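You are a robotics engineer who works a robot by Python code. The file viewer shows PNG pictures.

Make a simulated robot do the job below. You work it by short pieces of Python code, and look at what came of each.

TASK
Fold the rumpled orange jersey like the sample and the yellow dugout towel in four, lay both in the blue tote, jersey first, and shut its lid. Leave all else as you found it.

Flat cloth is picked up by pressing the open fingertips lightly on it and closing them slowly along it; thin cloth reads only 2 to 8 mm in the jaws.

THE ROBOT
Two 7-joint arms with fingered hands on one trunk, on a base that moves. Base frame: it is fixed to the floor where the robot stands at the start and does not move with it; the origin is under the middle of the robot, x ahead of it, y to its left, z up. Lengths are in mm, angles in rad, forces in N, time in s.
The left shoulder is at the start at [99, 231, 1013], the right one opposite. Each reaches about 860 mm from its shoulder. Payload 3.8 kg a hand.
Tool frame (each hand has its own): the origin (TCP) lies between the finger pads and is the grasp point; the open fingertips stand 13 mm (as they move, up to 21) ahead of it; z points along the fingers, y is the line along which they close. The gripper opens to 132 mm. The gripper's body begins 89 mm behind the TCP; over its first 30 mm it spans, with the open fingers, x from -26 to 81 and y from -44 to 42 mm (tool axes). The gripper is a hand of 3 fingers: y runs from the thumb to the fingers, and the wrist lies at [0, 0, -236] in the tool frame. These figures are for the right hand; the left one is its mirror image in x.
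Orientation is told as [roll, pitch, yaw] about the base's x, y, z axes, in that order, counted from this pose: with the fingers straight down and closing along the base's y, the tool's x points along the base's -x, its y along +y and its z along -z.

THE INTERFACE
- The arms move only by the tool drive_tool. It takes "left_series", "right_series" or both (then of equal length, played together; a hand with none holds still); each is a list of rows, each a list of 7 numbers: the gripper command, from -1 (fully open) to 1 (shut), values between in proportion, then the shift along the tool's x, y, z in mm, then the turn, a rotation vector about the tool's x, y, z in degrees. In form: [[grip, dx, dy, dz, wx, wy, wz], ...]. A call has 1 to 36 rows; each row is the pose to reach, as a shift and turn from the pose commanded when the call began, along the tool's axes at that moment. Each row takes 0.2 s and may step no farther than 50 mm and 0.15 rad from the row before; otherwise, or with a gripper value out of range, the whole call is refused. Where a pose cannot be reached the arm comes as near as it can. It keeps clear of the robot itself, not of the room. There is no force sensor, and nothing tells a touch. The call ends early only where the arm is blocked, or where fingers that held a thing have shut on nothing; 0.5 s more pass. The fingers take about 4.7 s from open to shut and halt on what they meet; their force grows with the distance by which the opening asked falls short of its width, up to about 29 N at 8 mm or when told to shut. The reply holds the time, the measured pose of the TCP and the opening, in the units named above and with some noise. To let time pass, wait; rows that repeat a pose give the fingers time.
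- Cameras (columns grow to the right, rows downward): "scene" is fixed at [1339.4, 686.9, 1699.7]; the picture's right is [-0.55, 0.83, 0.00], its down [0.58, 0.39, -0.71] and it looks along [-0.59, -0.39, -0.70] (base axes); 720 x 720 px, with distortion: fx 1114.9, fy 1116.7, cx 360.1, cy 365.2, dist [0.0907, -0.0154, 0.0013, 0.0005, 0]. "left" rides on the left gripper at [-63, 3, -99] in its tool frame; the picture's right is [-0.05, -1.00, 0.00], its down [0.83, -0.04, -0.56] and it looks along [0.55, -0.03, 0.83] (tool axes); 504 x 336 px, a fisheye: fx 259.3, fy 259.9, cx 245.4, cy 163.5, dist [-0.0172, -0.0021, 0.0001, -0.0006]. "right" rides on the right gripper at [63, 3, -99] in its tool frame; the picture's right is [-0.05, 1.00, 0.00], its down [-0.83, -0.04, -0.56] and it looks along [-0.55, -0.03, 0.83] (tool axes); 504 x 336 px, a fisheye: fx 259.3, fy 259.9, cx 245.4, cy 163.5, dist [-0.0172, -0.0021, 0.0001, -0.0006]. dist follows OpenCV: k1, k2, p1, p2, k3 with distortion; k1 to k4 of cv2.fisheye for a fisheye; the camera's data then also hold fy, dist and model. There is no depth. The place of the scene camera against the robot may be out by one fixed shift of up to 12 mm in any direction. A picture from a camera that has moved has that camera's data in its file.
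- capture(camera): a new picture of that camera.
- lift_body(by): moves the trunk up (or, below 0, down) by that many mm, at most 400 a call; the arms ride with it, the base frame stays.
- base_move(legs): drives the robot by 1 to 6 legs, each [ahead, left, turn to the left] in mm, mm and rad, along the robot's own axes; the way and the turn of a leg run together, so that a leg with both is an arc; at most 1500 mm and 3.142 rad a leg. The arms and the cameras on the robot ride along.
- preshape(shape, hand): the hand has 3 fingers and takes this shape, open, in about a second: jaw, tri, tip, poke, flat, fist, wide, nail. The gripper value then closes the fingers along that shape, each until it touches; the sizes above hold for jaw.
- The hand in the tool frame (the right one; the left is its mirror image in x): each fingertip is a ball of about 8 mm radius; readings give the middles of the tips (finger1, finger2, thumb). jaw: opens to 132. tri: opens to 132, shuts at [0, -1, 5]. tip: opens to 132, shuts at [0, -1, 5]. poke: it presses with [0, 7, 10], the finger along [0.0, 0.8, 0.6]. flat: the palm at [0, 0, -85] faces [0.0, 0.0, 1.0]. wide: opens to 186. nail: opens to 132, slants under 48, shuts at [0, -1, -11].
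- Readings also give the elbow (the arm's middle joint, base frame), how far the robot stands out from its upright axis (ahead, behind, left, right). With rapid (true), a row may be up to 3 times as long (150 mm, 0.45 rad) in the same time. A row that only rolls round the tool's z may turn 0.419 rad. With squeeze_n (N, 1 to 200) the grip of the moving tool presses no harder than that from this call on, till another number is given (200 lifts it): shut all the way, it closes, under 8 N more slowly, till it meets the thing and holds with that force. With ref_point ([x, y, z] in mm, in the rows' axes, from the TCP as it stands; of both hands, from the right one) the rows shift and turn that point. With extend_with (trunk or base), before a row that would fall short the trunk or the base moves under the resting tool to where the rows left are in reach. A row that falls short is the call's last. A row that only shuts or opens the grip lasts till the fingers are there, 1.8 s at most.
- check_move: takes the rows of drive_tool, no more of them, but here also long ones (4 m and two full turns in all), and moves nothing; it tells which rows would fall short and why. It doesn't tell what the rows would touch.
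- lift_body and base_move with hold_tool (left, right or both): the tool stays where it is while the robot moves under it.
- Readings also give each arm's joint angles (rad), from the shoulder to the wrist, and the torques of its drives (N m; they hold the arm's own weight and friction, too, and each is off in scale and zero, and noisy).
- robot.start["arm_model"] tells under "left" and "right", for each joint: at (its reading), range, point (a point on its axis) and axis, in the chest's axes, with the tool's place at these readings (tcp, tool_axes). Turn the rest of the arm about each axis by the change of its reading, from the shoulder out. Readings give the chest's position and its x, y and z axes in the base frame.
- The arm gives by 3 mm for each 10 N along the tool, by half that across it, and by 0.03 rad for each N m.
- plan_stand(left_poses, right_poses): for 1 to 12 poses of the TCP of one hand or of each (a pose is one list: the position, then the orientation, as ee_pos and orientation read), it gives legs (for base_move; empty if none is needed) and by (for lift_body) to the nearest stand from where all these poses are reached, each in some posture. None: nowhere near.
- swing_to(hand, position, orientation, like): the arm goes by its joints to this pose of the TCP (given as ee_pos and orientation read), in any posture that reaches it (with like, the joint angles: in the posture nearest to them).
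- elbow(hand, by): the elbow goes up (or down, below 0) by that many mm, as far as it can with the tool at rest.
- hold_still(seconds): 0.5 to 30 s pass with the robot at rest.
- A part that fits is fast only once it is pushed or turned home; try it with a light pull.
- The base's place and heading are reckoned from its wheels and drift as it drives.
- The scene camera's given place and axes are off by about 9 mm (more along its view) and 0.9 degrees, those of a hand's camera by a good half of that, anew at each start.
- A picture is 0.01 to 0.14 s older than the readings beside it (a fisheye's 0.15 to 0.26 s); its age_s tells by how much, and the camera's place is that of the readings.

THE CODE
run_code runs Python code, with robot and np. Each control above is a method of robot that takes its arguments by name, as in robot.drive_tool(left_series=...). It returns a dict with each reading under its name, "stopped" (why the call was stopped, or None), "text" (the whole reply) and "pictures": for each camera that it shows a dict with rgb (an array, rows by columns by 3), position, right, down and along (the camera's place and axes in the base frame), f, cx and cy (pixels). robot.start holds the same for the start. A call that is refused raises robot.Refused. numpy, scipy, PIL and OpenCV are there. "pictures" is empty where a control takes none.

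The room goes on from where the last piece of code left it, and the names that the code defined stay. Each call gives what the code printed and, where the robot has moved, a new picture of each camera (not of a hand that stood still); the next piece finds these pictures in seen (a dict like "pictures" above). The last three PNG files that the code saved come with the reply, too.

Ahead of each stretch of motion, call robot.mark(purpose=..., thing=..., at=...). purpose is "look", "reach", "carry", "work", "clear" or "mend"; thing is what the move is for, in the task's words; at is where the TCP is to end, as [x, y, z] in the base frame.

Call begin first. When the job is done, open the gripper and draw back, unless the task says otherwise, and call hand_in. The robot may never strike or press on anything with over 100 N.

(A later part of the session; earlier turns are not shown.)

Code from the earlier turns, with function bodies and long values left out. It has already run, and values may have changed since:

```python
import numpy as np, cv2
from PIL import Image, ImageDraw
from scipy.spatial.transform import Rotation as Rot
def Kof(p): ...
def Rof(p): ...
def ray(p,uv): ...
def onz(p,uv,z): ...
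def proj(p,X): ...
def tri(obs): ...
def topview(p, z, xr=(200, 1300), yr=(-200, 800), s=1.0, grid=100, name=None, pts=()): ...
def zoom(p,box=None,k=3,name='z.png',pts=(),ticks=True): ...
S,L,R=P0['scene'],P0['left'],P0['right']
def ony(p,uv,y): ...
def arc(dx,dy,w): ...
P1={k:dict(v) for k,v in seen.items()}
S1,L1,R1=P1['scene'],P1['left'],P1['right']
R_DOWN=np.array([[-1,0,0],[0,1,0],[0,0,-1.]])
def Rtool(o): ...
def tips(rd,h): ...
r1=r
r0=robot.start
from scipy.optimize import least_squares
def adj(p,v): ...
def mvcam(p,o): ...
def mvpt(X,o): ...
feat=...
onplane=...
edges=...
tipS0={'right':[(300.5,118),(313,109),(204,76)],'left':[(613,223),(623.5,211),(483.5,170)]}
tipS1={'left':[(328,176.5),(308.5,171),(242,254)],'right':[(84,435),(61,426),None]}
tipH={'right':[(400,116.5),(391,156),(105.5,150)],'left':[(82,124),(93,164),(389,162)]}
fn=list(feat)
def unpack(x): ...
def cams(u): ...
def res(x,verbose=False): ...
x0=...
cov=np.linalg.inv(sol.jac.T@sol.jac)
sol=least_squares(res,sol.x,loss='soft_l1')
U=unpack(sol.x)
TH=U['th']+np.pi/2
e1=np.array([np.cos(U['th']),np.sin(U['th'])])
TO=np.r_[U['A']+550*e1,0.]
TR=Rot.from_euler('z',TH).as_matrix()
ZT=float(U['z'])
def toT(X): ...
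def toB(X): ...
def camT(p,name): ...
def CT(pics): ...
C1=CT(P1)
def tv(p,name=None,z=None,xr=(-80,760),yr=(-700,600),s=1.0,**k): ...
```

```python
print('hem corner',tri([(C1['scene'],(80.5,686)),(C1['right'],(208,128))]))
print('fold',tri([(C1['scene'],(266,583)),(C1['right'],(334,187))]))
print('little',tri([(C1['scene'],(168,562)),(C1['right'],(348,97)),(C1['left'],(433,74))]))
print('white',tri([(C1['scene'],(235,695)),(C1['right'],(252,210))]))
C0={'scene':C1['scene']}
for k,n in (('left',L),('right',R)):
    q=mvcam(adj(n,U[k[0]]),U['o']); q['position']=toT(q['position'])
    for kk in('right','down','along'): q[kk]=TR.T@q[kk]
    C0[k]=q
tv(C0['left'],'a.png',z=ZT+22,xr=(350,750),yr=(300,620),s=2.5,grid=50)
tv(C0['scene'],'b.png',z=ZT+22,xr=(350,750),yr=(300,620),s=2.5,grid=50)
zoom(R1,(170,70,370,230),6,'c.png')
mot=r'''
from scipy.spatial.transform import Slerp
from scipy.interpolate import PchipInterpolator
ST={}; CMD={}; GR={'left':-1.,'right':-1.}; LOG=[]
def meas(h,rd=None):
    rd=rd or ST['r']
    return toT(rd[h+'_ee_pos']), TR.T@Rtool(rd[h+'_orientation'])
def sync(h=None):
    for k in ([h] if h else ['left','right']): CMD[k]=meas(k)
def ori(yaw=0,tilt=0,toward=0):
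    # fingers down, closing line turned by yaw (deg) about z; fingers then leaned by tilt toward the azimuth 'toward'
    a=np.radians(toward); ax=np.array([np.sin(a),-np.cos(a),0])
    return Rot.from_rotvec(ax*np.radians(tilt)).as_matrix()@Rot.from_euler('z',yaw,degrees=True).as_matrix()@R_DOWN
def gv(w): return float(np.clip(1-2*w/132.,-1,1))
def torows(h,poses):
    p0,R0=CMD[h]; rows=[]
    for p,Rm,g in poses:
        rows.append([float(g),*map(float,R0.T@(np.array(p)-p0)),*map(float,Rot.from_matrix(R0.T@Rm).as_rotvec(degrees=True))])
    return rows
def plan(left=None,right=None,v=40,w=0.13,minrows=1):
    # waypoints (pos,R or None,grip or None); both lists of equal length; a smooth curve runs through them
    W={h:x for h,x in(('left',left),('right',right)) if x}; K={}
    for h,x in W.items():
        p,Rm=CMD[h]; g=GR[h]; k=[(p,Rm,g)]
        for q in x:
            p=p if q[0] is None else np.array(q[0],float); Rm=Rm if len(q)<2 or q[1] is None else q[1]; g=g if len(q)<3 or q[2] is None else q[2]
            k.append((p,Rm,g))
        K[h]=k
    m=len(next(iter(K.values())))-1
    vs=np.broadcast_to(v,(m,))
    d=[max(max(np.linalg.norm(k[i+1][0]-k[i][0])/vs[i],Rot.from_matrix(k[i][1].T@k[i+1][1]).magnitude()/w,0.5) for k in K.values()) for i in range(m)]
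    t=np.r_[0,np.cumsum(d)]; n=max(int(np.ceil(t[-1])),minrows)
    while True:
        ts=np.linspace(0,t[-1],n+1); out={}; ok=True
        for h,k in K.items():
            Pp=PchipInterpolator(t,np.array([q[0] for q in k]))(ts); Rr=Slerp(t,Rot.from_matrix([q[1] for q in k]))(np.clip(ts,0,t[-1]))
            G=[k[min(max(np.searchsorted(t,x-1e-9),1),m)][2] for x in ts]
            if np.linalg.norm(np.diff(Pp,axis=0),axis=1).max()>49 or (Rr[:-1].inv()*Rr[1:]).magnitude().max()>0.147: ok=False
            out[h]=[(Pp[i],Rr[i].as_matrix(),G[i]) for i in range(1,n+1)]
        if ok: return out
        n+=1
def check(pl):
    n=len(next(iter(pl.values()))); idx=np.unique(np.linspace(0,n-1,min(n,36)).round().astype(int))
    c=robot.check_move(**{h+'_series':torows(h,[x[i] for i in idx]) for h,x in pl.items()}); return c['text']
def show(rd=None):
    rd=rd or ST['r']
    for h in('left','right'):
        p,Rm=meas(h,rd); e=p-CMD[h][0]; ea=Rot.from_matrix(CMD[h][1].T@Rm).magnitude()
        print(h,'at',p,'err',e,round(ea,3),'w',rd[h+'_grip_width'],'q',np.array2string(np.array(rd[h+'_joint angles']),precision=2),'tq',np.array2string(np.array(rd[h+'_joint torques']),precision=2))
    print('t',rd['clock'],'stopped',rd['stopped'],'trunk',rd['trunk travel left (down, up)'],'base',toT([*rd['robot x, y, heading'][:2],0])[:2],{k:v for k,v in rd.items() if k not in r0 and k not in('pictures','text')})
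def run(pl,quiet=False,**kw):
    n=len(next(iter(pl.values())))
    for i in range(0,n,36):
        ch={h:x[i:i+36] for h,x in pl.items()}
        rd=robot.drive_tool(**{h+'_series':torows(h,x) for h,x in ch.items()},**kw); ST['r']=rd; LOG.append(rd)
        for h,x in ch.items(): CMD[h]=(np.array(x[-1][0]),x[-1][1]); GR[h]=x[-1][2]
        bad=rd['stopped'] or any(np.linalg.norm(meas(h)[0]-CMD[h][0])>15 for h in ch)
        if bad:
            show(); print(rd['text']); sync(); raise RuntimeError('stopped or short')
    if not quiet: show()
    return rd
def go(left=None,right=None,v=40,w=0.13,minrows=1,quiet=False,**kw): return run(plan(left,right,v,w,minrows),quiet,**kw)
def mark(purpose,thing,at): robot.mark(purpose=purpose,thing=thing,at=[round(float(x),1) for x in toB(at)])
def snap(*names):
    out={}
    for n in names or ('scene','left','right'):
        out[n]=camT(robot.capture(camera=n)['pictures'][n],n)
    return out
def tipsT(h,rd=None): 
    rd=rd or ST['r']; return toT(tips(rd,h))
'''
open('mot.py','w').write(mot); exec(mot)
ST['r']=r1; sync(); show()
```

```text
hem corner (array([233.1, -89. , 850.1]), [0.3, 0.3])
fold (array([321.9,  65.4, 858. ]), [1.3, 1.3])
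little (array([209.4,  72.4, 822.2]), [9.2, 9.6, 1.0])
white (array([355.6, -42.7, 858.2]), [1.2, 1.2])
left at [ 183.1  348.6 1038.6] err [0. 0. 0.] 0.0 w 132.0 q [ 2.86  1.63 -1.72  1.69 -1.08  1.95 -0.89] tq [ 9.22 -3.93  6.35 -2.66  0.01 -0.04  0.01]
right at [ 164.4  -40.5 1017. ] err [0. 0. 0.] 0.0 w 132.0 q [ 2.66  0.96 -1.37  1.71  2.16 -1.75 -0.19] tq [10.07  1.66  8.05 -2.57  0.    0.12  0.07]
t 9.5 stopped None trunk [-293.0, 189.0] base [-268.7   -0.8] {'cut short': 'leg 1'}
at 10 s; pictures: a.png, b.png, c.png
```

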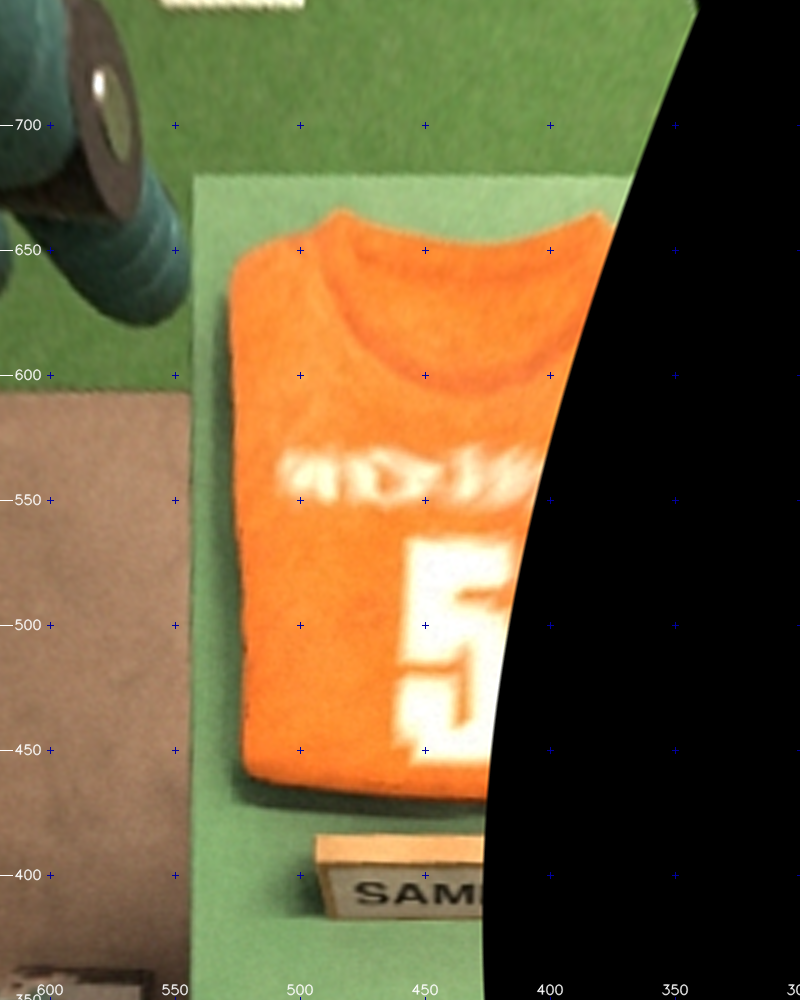

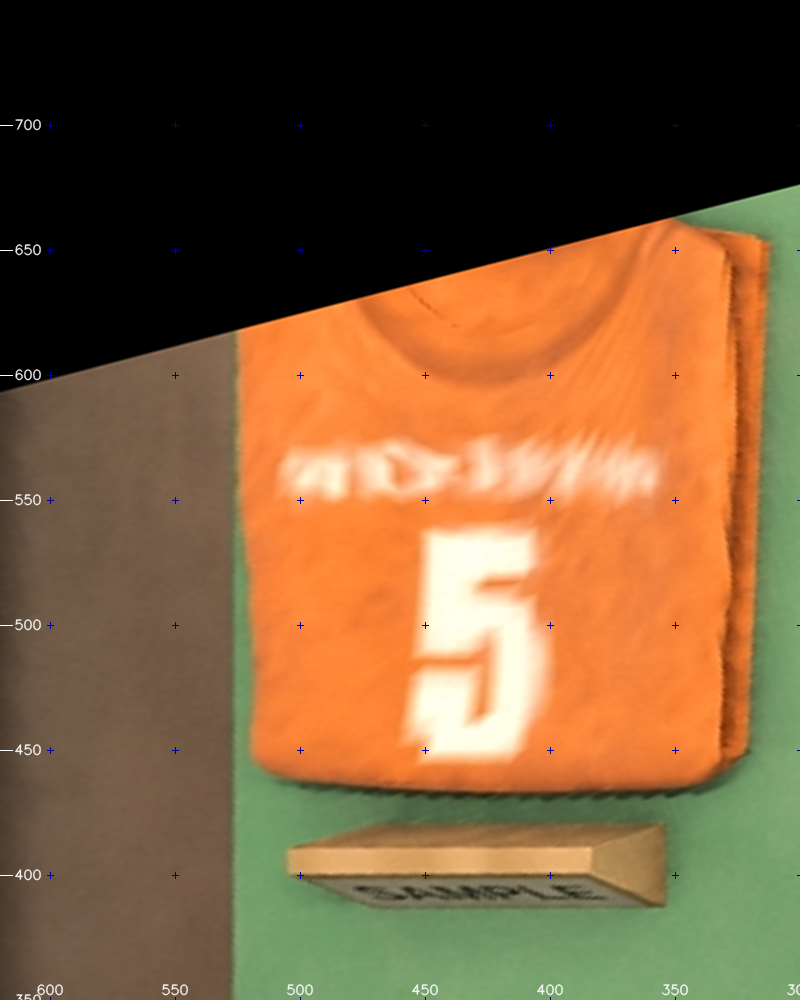

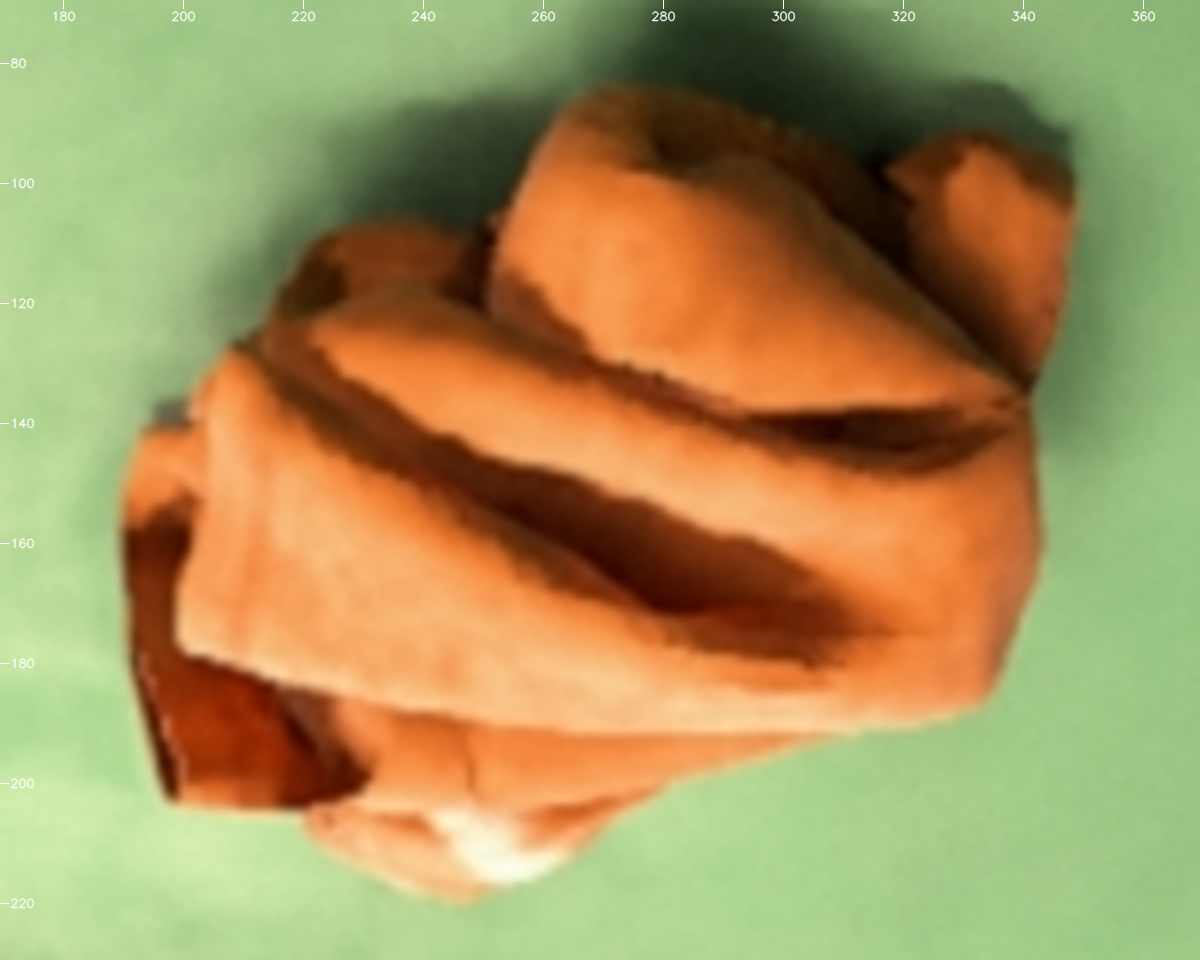

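```python
print(onz(C1['right'],[(199,177),(190,142),(197,203),(230,200)],858), onz(C1['right'],[(190,142),(197,203),(230,200)],810))
AM=r0['arm_model']
def fk(h,q):
    m=AM[h]; T=np.eye(4); pts=[]
    for a,p,ax,qq in zip(m['at'],m['point'],m['axis'],q):
        pts.append(T[:3,:3]@np.array(p)+T[:3,3])
        ax=np.array(ax)/np.linalg.norm(ax); Rm=Rot.from_rotvec(ax*(qq-a)).as_matrix(); M=np.eye(4); M[:3,:3]=Rm; M[:3,3]=np.array(p)-Rm@np.array(p); T=T@M
    return T[:3,:3]@np.array(m['tcp'])+T[:3,3], T[:3,:3]@np.array(m['tool_axes']).T, np.array(pts)
def chest(rd=None):
    rd=rd or ST['r']; return toT(rd['chest position']), TR.T@np.array(rd['chest axes']).T
def fkT(h,q,ch=None):
    c,A=ch or chest(); p,Rm,pts=fk(h,q); return c+A@p,A@Rm,pts@A.T+c
def ik(h,p,Rm,q0=None,ch=None):
    q0=np.array(ST['r'][h+'_joint angles'] if q0 is None else q0); rg=np.array(AM[h]['range']); ch=ch or chest()
    def f(q):
        a,b,_=fkT(h,q,ch); return np.r_[a-p,300*Rot.from_matrix(Rm.T@b).as_rotvec(),2*(q-q0)]
    s=least_squares(f,np.clip(q0,rg[:,0]+1e-3,rg[:,1]-1e-3),bounds=(rg[:,0],rg[:,1]))
    return s.x,np.linalg.norm(s.fun[:6])
for h in('left','right'):
    p,Rm,pts=fkT(h,r1[h+'_joint angles']); print(p,meas(h)[0],pts)
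for yaw in(90,-90):
    print(yaw,check(plan(right=[([285,-85,930],ori(yaw)),([285,-85,850],)],left=[([250,280,1050],ori(90)),(None,)])))
    print(np.round(ik('right',[285,-85,850],ori(yaw))[0],2).tolist())
```

```text
[[ 295.5 -107.4  858. ]
 [ 245.6 -110.4  858. ]
 [ 338.9 -117.4  858. ]
 [ 335.2  -72.1  858. ]] [[ 271.3 -123.6  810. ]
 [ 382.  -131.9  810. ]
 [ 377.7  -78.1  810. ]]
[ 182.8  348.5 1038.8] [ 183.1  348.6 1038.6] [[-199.2  175.8  984.3]
 [-174.1  233.2 1013.3]
 [-142.7  316.6 1050.8]
 [ -46.8  497.1 1150.9]
 [  34.7  466.1 1199.3]
 [ 181.9  349.6 1275. ]
 [ 182.1  349.4 1220.1]]
[ 164.4  -40.6 1017. ] [ 164.4  -40.5 1017. ] [[-196.6 -172.   984.4]
 [-168.3 -229.4 1010.2]
 [ -93.6 -265.6 1059.9]
 [  88.9 -322.4 1183.5]
 [ 129.1 -237.5 1216.8]
 [ 164.3  -41.5 1253.4]
 [ 164.4  -41.3 1198.4]]
90 every row is in reach
left fingertips at the last pose, as now bent (base frame): [[662.0, 127.0, 1045.0], [686.0, 129.0, 1045.0], [657.0, 276.0, 1046.0]]
right fingertips at the last pose, as now bent (base frame): [[1045.0, 205.0, 845.0], [1021.0, 202.0, 845.0], [1016.0, 351.0, 846.0]]
[2.28, 0.95, -1.44, 1.57, 1.81, -1.57, -2.02]
-90 every row is in reach
left fingertips at the last pose, as now bent (base frame): [[662.0, 127.0, 1045.0], [686.0, 129.0, 1045.0], [657.0, 276.0, 1046.0]]
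right fingertips at the last pose, as now bent (base frame): [[1005.0, 349.0, 845.0], [1029.0, 352.0, 845.0], [1033.0, 202.0, 846.0]]
[2.46, 0.95, -1.71, 1.57, 1.96, -1.41, 1.07]
at 10 s; pictures: scene
```

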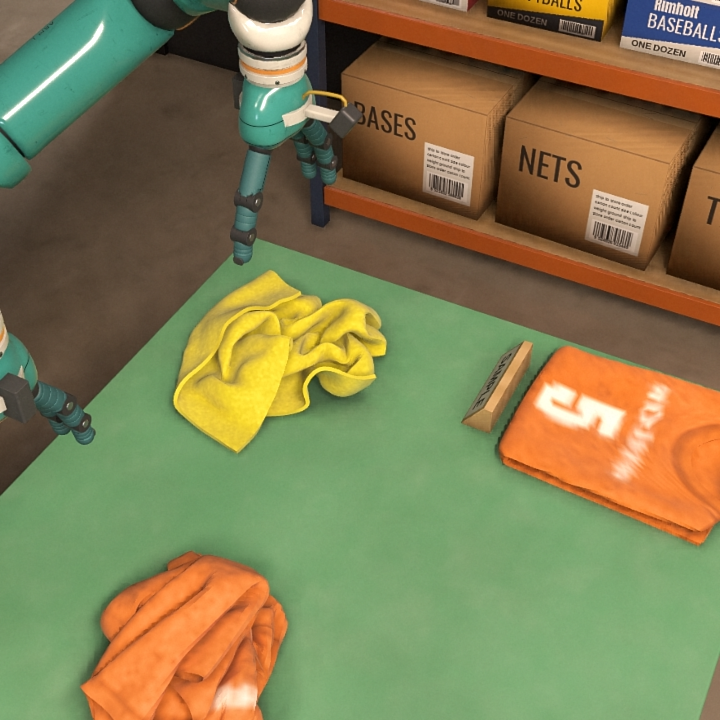

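```python
mark('reach','hem of the orange jersey',[278,-105,935])
go(right=[([278,-105,935],ori(90),gv(80))],left=[([260,260,1040],ori(90),gv(80))],w=0.14)
C=snap(); zoom(C['right'],None,3,'a.png'); zoom(C['left'],None,3,'b.png'); print(ST['r']['right_fingertips'])
```

```text
left at [ 259.9  259.4 1040. ] err [-0.1 -0.6 -0. ] 0.006 w 79.5 q [ 2.77  1.29 -1.72  1.42 -1.05  1.85  0.71] tq [12.5  -0.32  6.38 -2.91  0.01 -0.05 -0.02]
right at [ 278.3 -105.6  934.3] err [ 0.3 -0.6 -0.7] 0.004 w 79.2 q [ 2.32  0.99 -1.26  1.52  1.85 -1.79 -2.05] tq [11.69  2.07  9.1  -1.23 -0.07  0.    0.12]
t 12.4 stopped None trunk [-293.0, 189.0] base [-268.7   -0.9] {"left joints allow a turn about the tool's z of": [3.665, -2.269], "right joints allow a turn about the tool's z of": [5.236, -0.873]}
[[11.3, 48.0, 5.8], [-12.0, 48.1, 5.5], [0.1, -49.0, 4.6]]
at 12 s; pictures: scene, right, left, a.png, b.png
```

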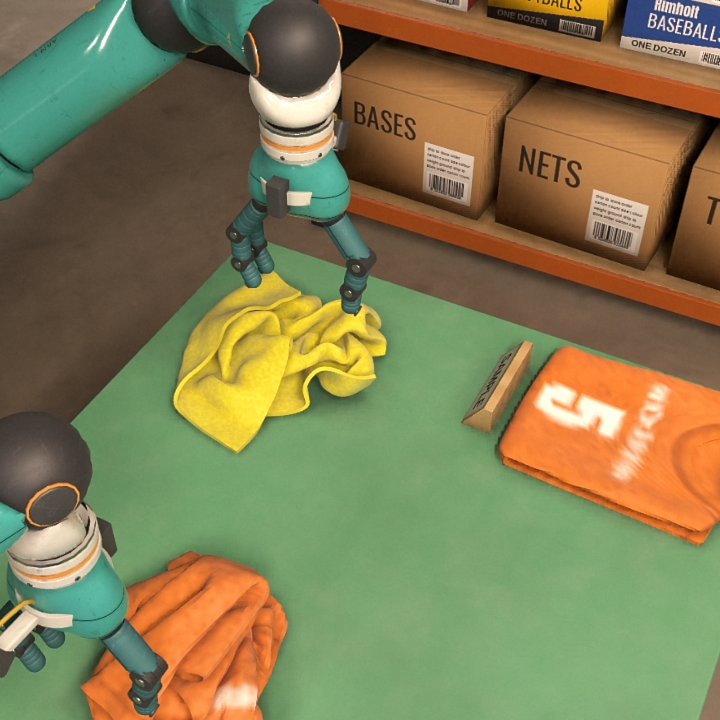

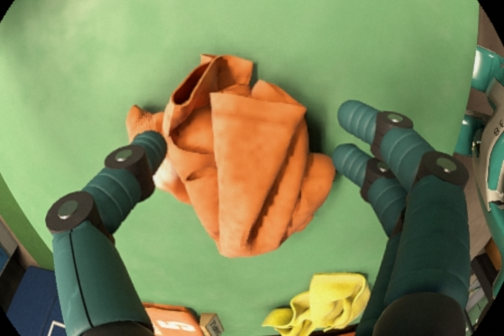

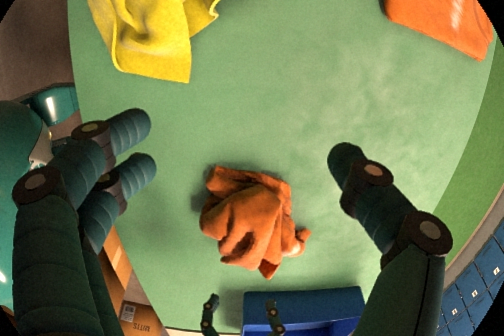

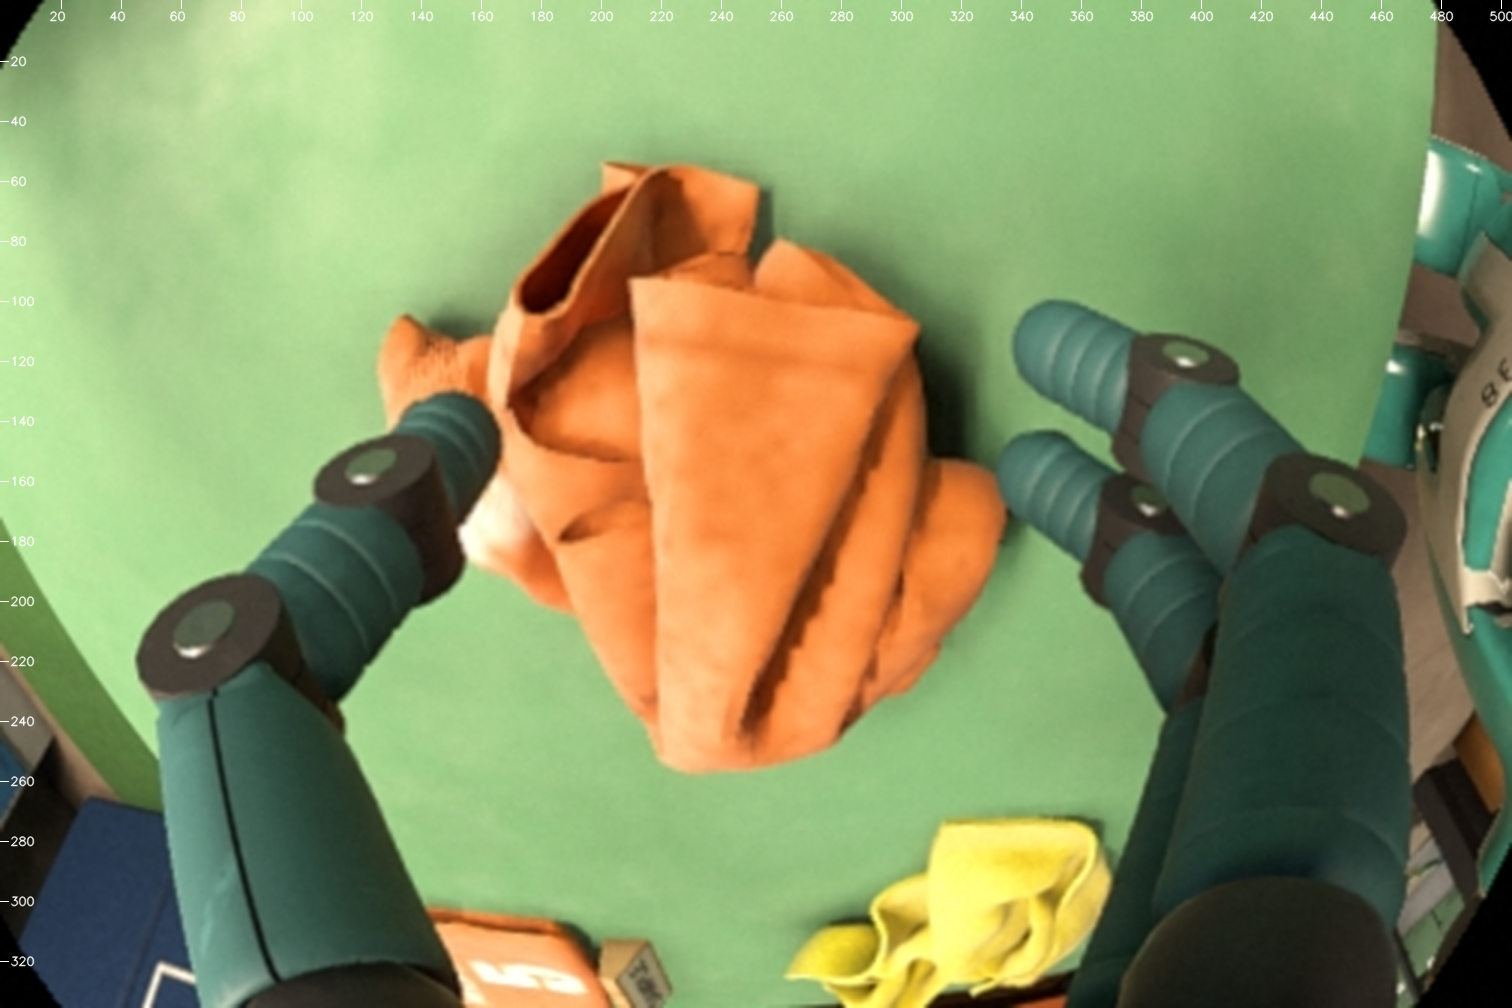

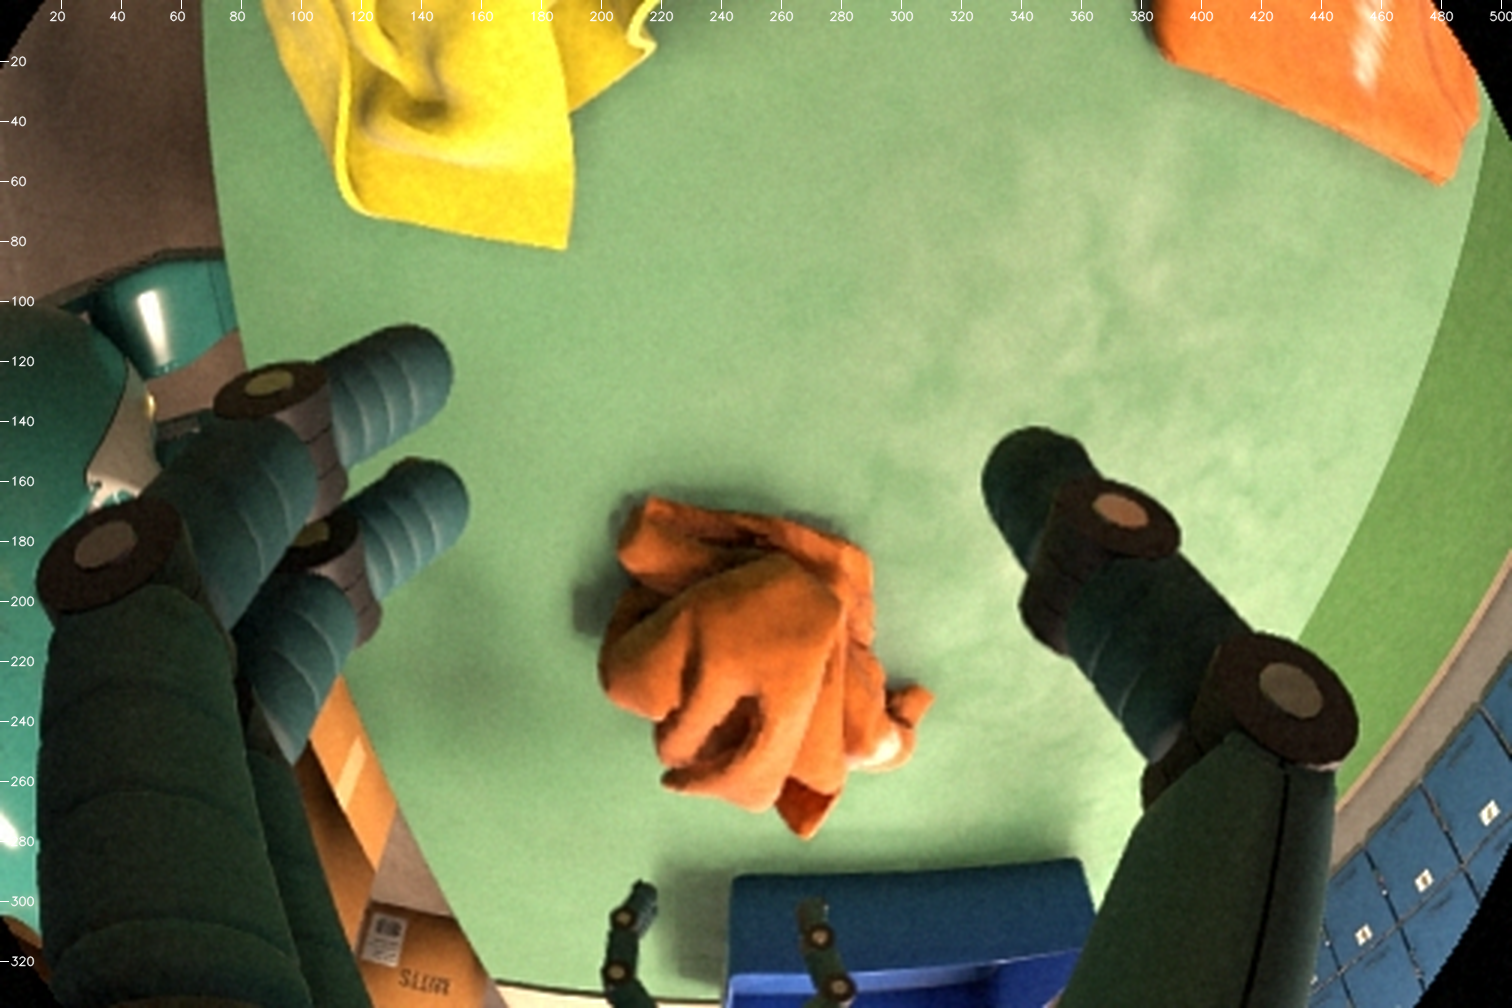

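```python
C2=C
print('corner',tri([(C1['right'],(199,177.5)),(C2['right'],(210,93)),(C2['left'],(256,270))]))
print('near',tri([(C1['right'],(208,128)),(C2['right'],(306,107.5)),(C1['scene'],(80.5,686)),(C2['left'],(220,261))]))
print('lowhem',tri([(C1['right'],(192,141.5)),(C2['right'],(252.5,62))]))
print('tubetip',tri([(C1['right'],(197,203)),(C2['right'],(218,56)),(C2['left'],(269,279))]))
print('small',tri([(C1['scene'],(203,680)),(C2['right'],(186,180))]))
zoom(C2['right'],(110,40,350,270),5,'a.png'); zoom(C2['left'],(185,150,325,295),7,'b.png')
```

```text
corner (array([ 303.3, -108.3,  857.6]), [5.4, 2.1, 4.0])
near (array([234.9, -90. , 853.6]), [3.4, 0.7, 0.7, 3.0])
lowhem (array([ 271.7, -118.9,  811. ]), [2.0, 2.0])
tubetip (array([ 317.1, -122.6,  871.9]), [12.6, 25.2, 15.3])
small (array([330.6, -47.4, 875. ]), [2.0, 2.0])
at 12 s; pictures: a.png, b.png
```

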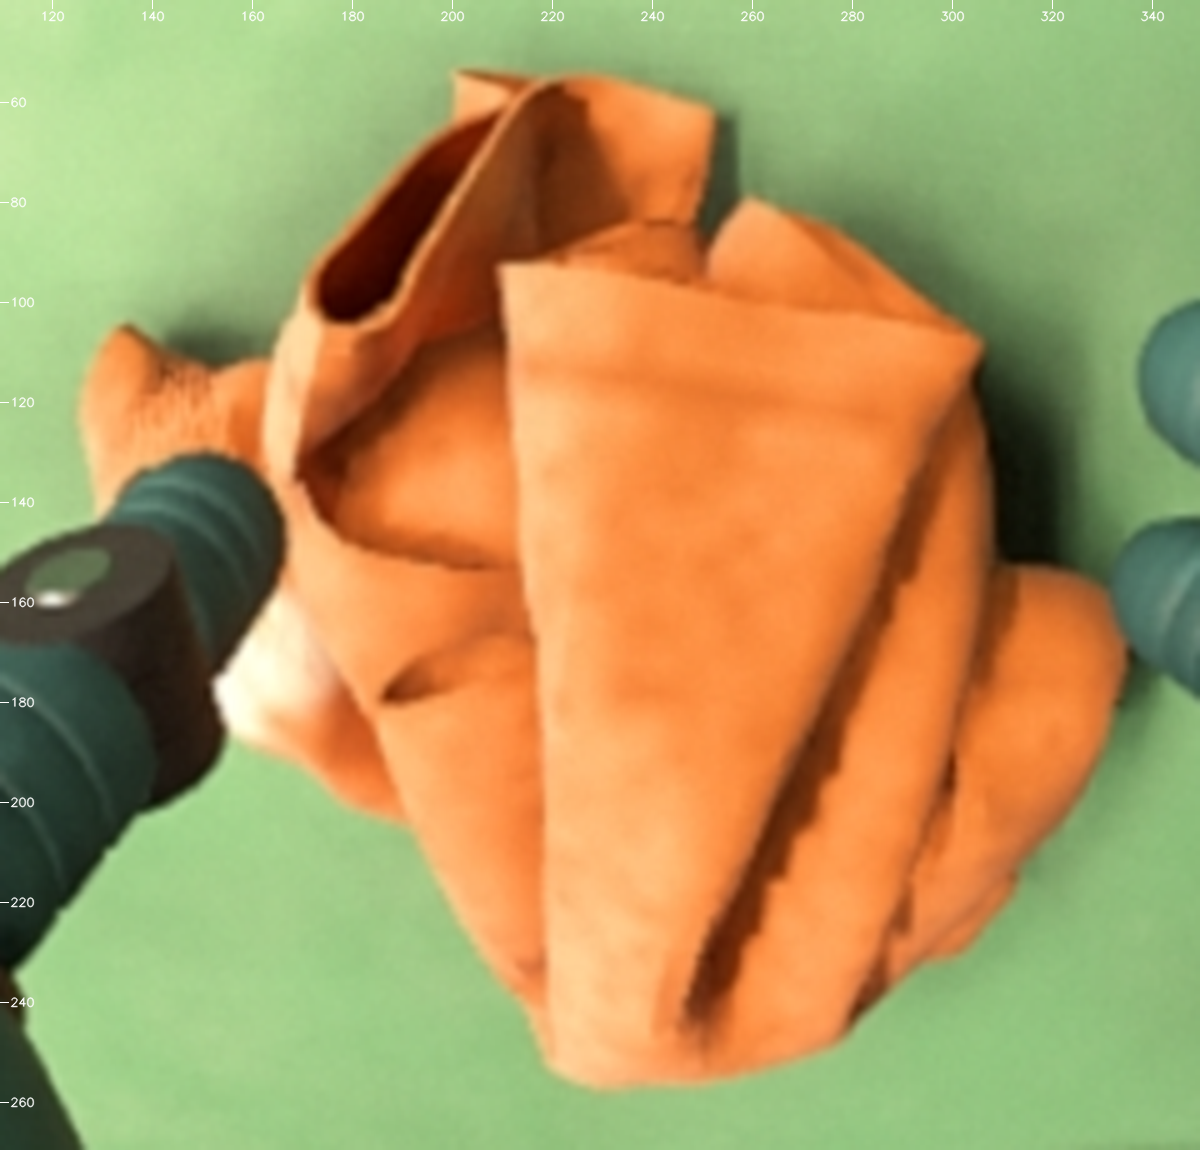

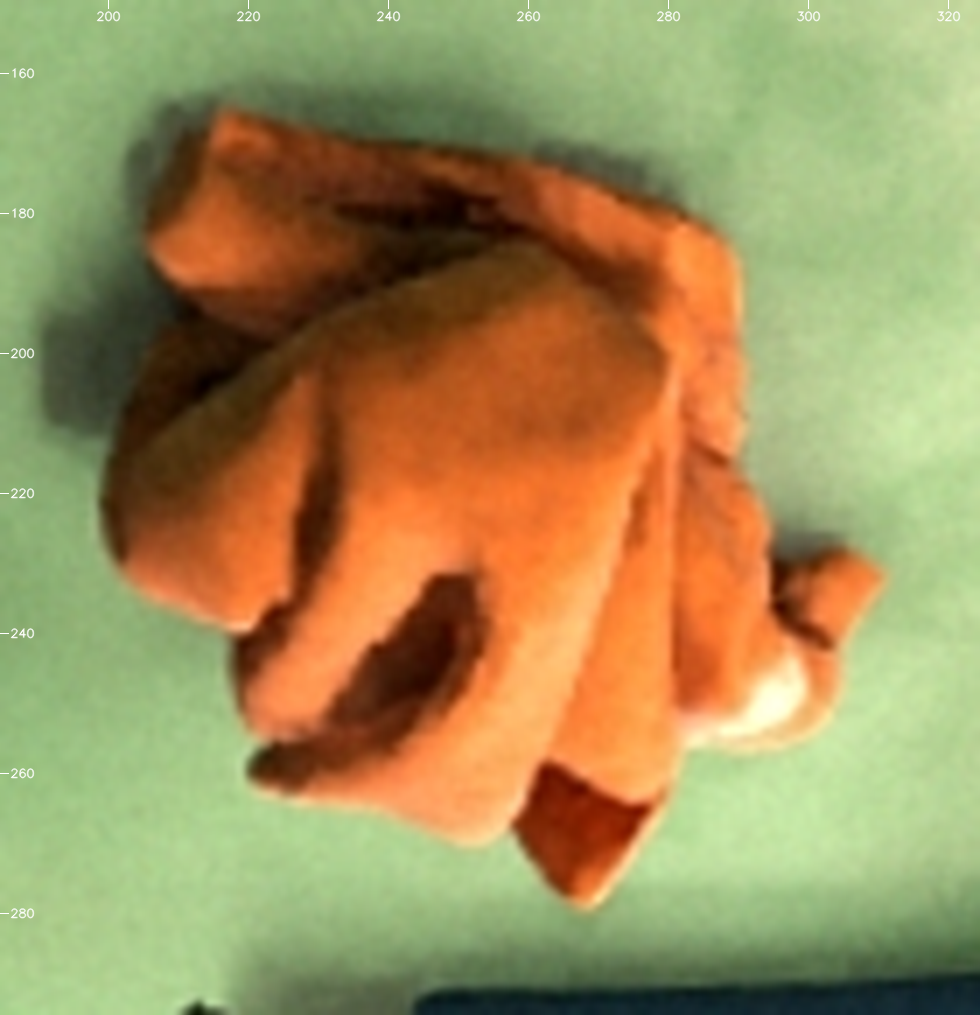

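```python
mark('reach','hem corner of the orange jersey',[287,-92,851])
go(right=[([286,-93,885],ori(90),gv(52)),([286,-92,851],)],v=[30,20],quiet=True)
Ca=snap('right','scene')
go(right=[(None,None,1.0)],minrows=2)
Cb=snap('right')
Image.fromarray(np.vstack([zoom(Ca['right'],(60,20,440,280),2.5,None),zoom(Cb['right'],(60,20,440,280),2.5,None)])).save('a.png'); print(ST['r']['right_fingertips'])
```

```text
left at [ 259.7  259.8 1040.1] err [-0.3 -0.2  0.1] 0.004 w 79.5 q [ 2.77  1.29 -1.72  1.42 -1.05  1.85  0.7 ] tq [12.32 -0.89  6.41 -3.17  0.06  0.    0.05]
right at [285.7 -92.5 850.7] err [-0.3 -0.5 -0.3] 0.004 w 13.9 q [ 2.2   0.96 -1.31  1.57  1.75 -1.65 -2.02] tq [12.02  3.2   9.51 -1.   -0.05  0.05  0.1 ]
t 14.9 stopped None trunk [-293.0, 189.0] base [-268.7   -0.9] {"right joints allow a turn about the tool's z of": [5.061, -0.873]}
[[12.0, 8.8, 2.1], [-12.4, 9.9, 1.9], [0.1, -4.9, -2.7]]
at 15 s; pictures: scene, right, a.png
```

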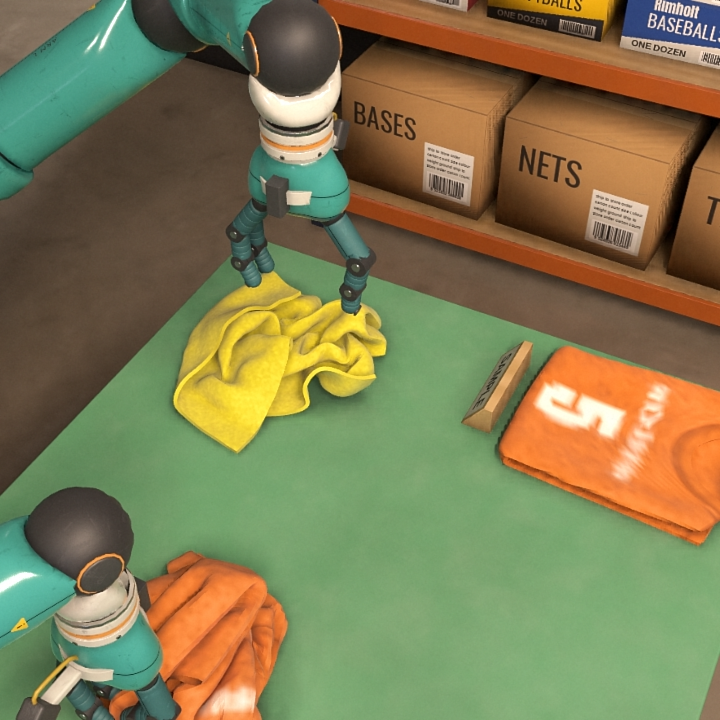

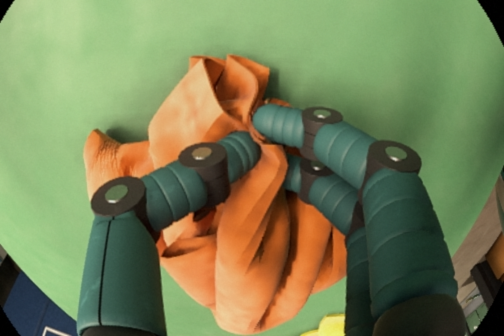

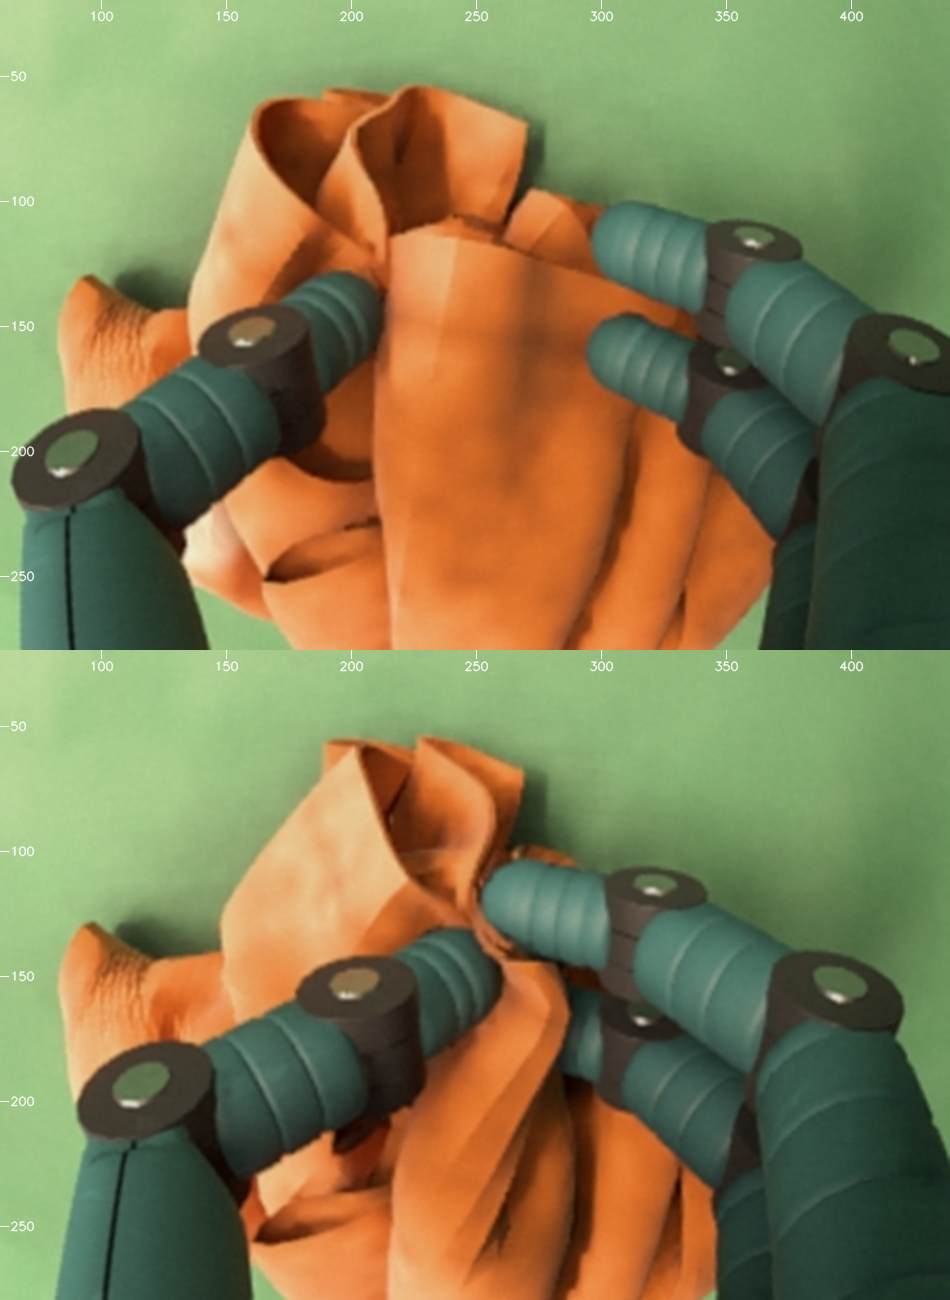

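```python
pl=plan(right=[([286,-88,920],ori(90)),([290,-30,1120],ori(90,35,60))],v=[25,40])
print(check(pl))
mark('work','orange jersey: lift it by the hem to open the heap',[290,-30,1120])
run(pl)
C=snap(); zoom(C['right'],None,2.5,'a.png'); zoom(C['left'],None,2.5,'b.png')
```

```text
every row is in reach
right fingertips at the last pose, as now bent (base frame): [[979.0, 270.0, 1110.0], [958.0, 265.0, 1122.0], [970.0, 279.0, 1123.0]]
left at [ 259.9  259.6 1039.9] err [-0.1 -0.4 -0.1] 0.004 w 79.5 q [ 2.77  1.29 -1.72  1.42 -1.05  1.85  0.7 ] tq [12.28 -0.57  6.25 -3.21  0.03  0.05 -0.01]
right at [ 289.6  -30.1 1120.3] err [-0.4 -0.1  0.3] 0.002 w 7.3 q [ 2.46  1.05 -1.01  1.46  1.9  -1.54 -2.01] tq [10.74  2.01  8.71 -1.2  -0.07  0.96  0.08]
t 17.1 stopped None trunk [-293.0, 189.0] base [-268.7   -0.9] {"right joints allow a turn about the tool's z of": [5.236, -1.047]}
at 18 s; pictures: scene, right, a.png, b.png
```

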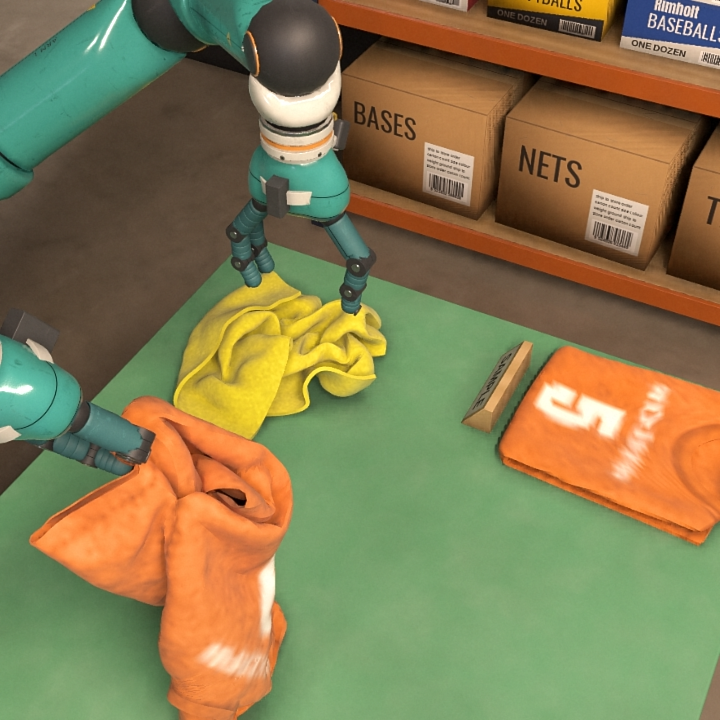

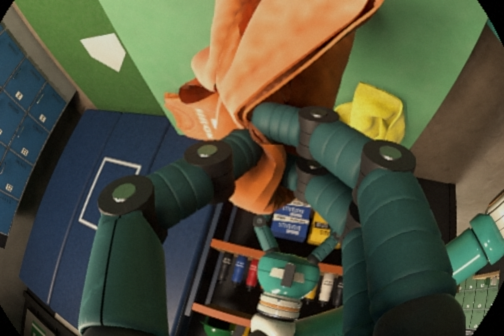

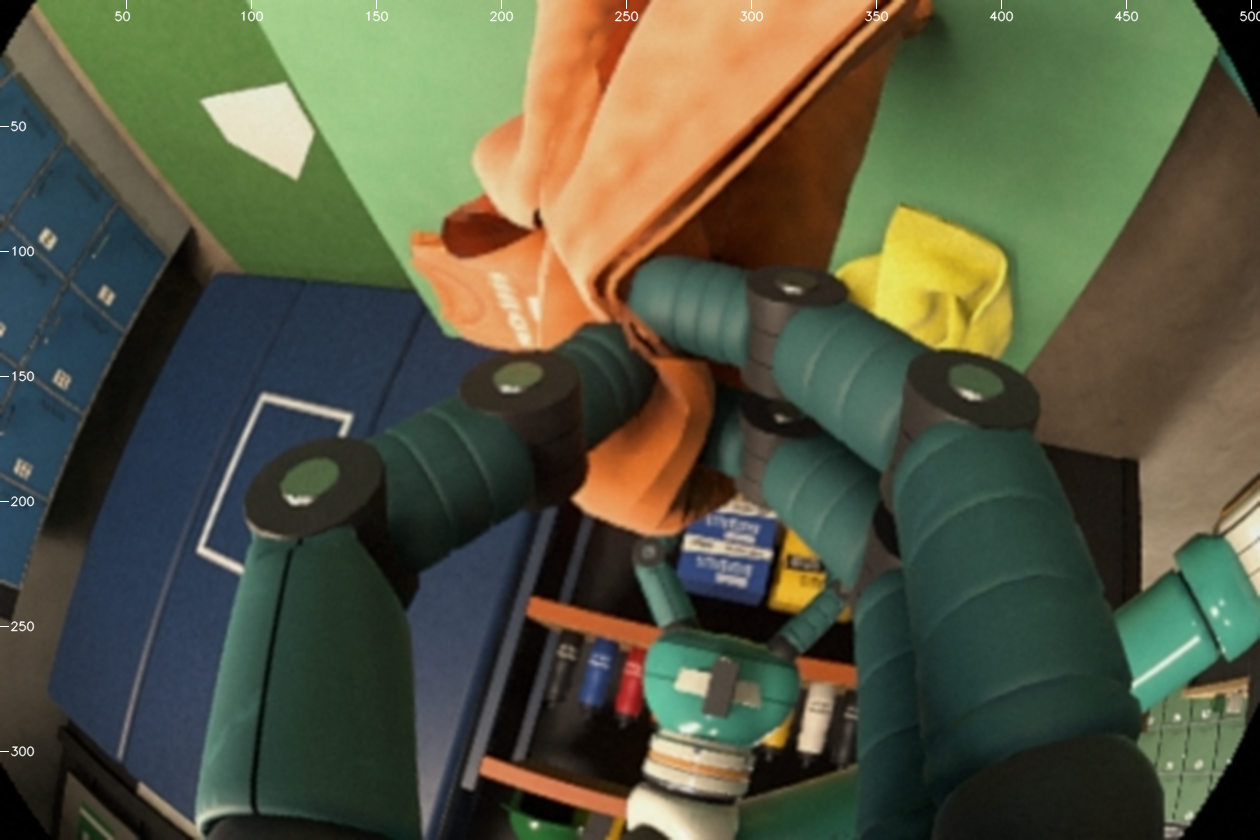

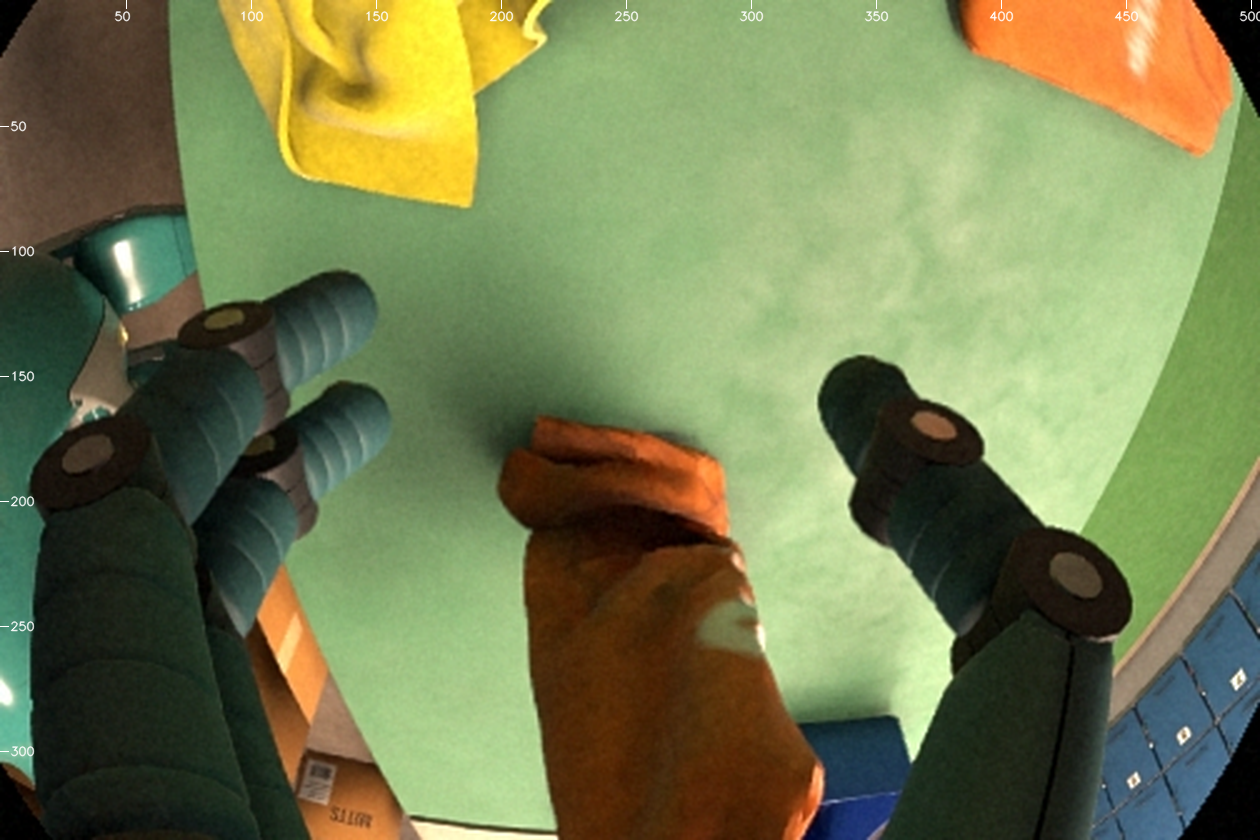

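```python
C3=C
zoom(C3['scene'],(0,370,330,720),4,'a.png'); zoom(C3['right'],(150,0,400,230),5,'b.png')
print(tri([(C3['scene'],(30,541)),(C3['right'],(371,3))]), tipsT('right'))
```

```text
(array([ 247.8,  -92.3, 1077.8]), [9.8, 9.8]) [[ 283.5  -37.2 1109.1]
 [ 281.3  -16.8 1119.3]
 [ 293.   -30.8 1121. ]]
at 18 s; pictures: a.png, b.png
```

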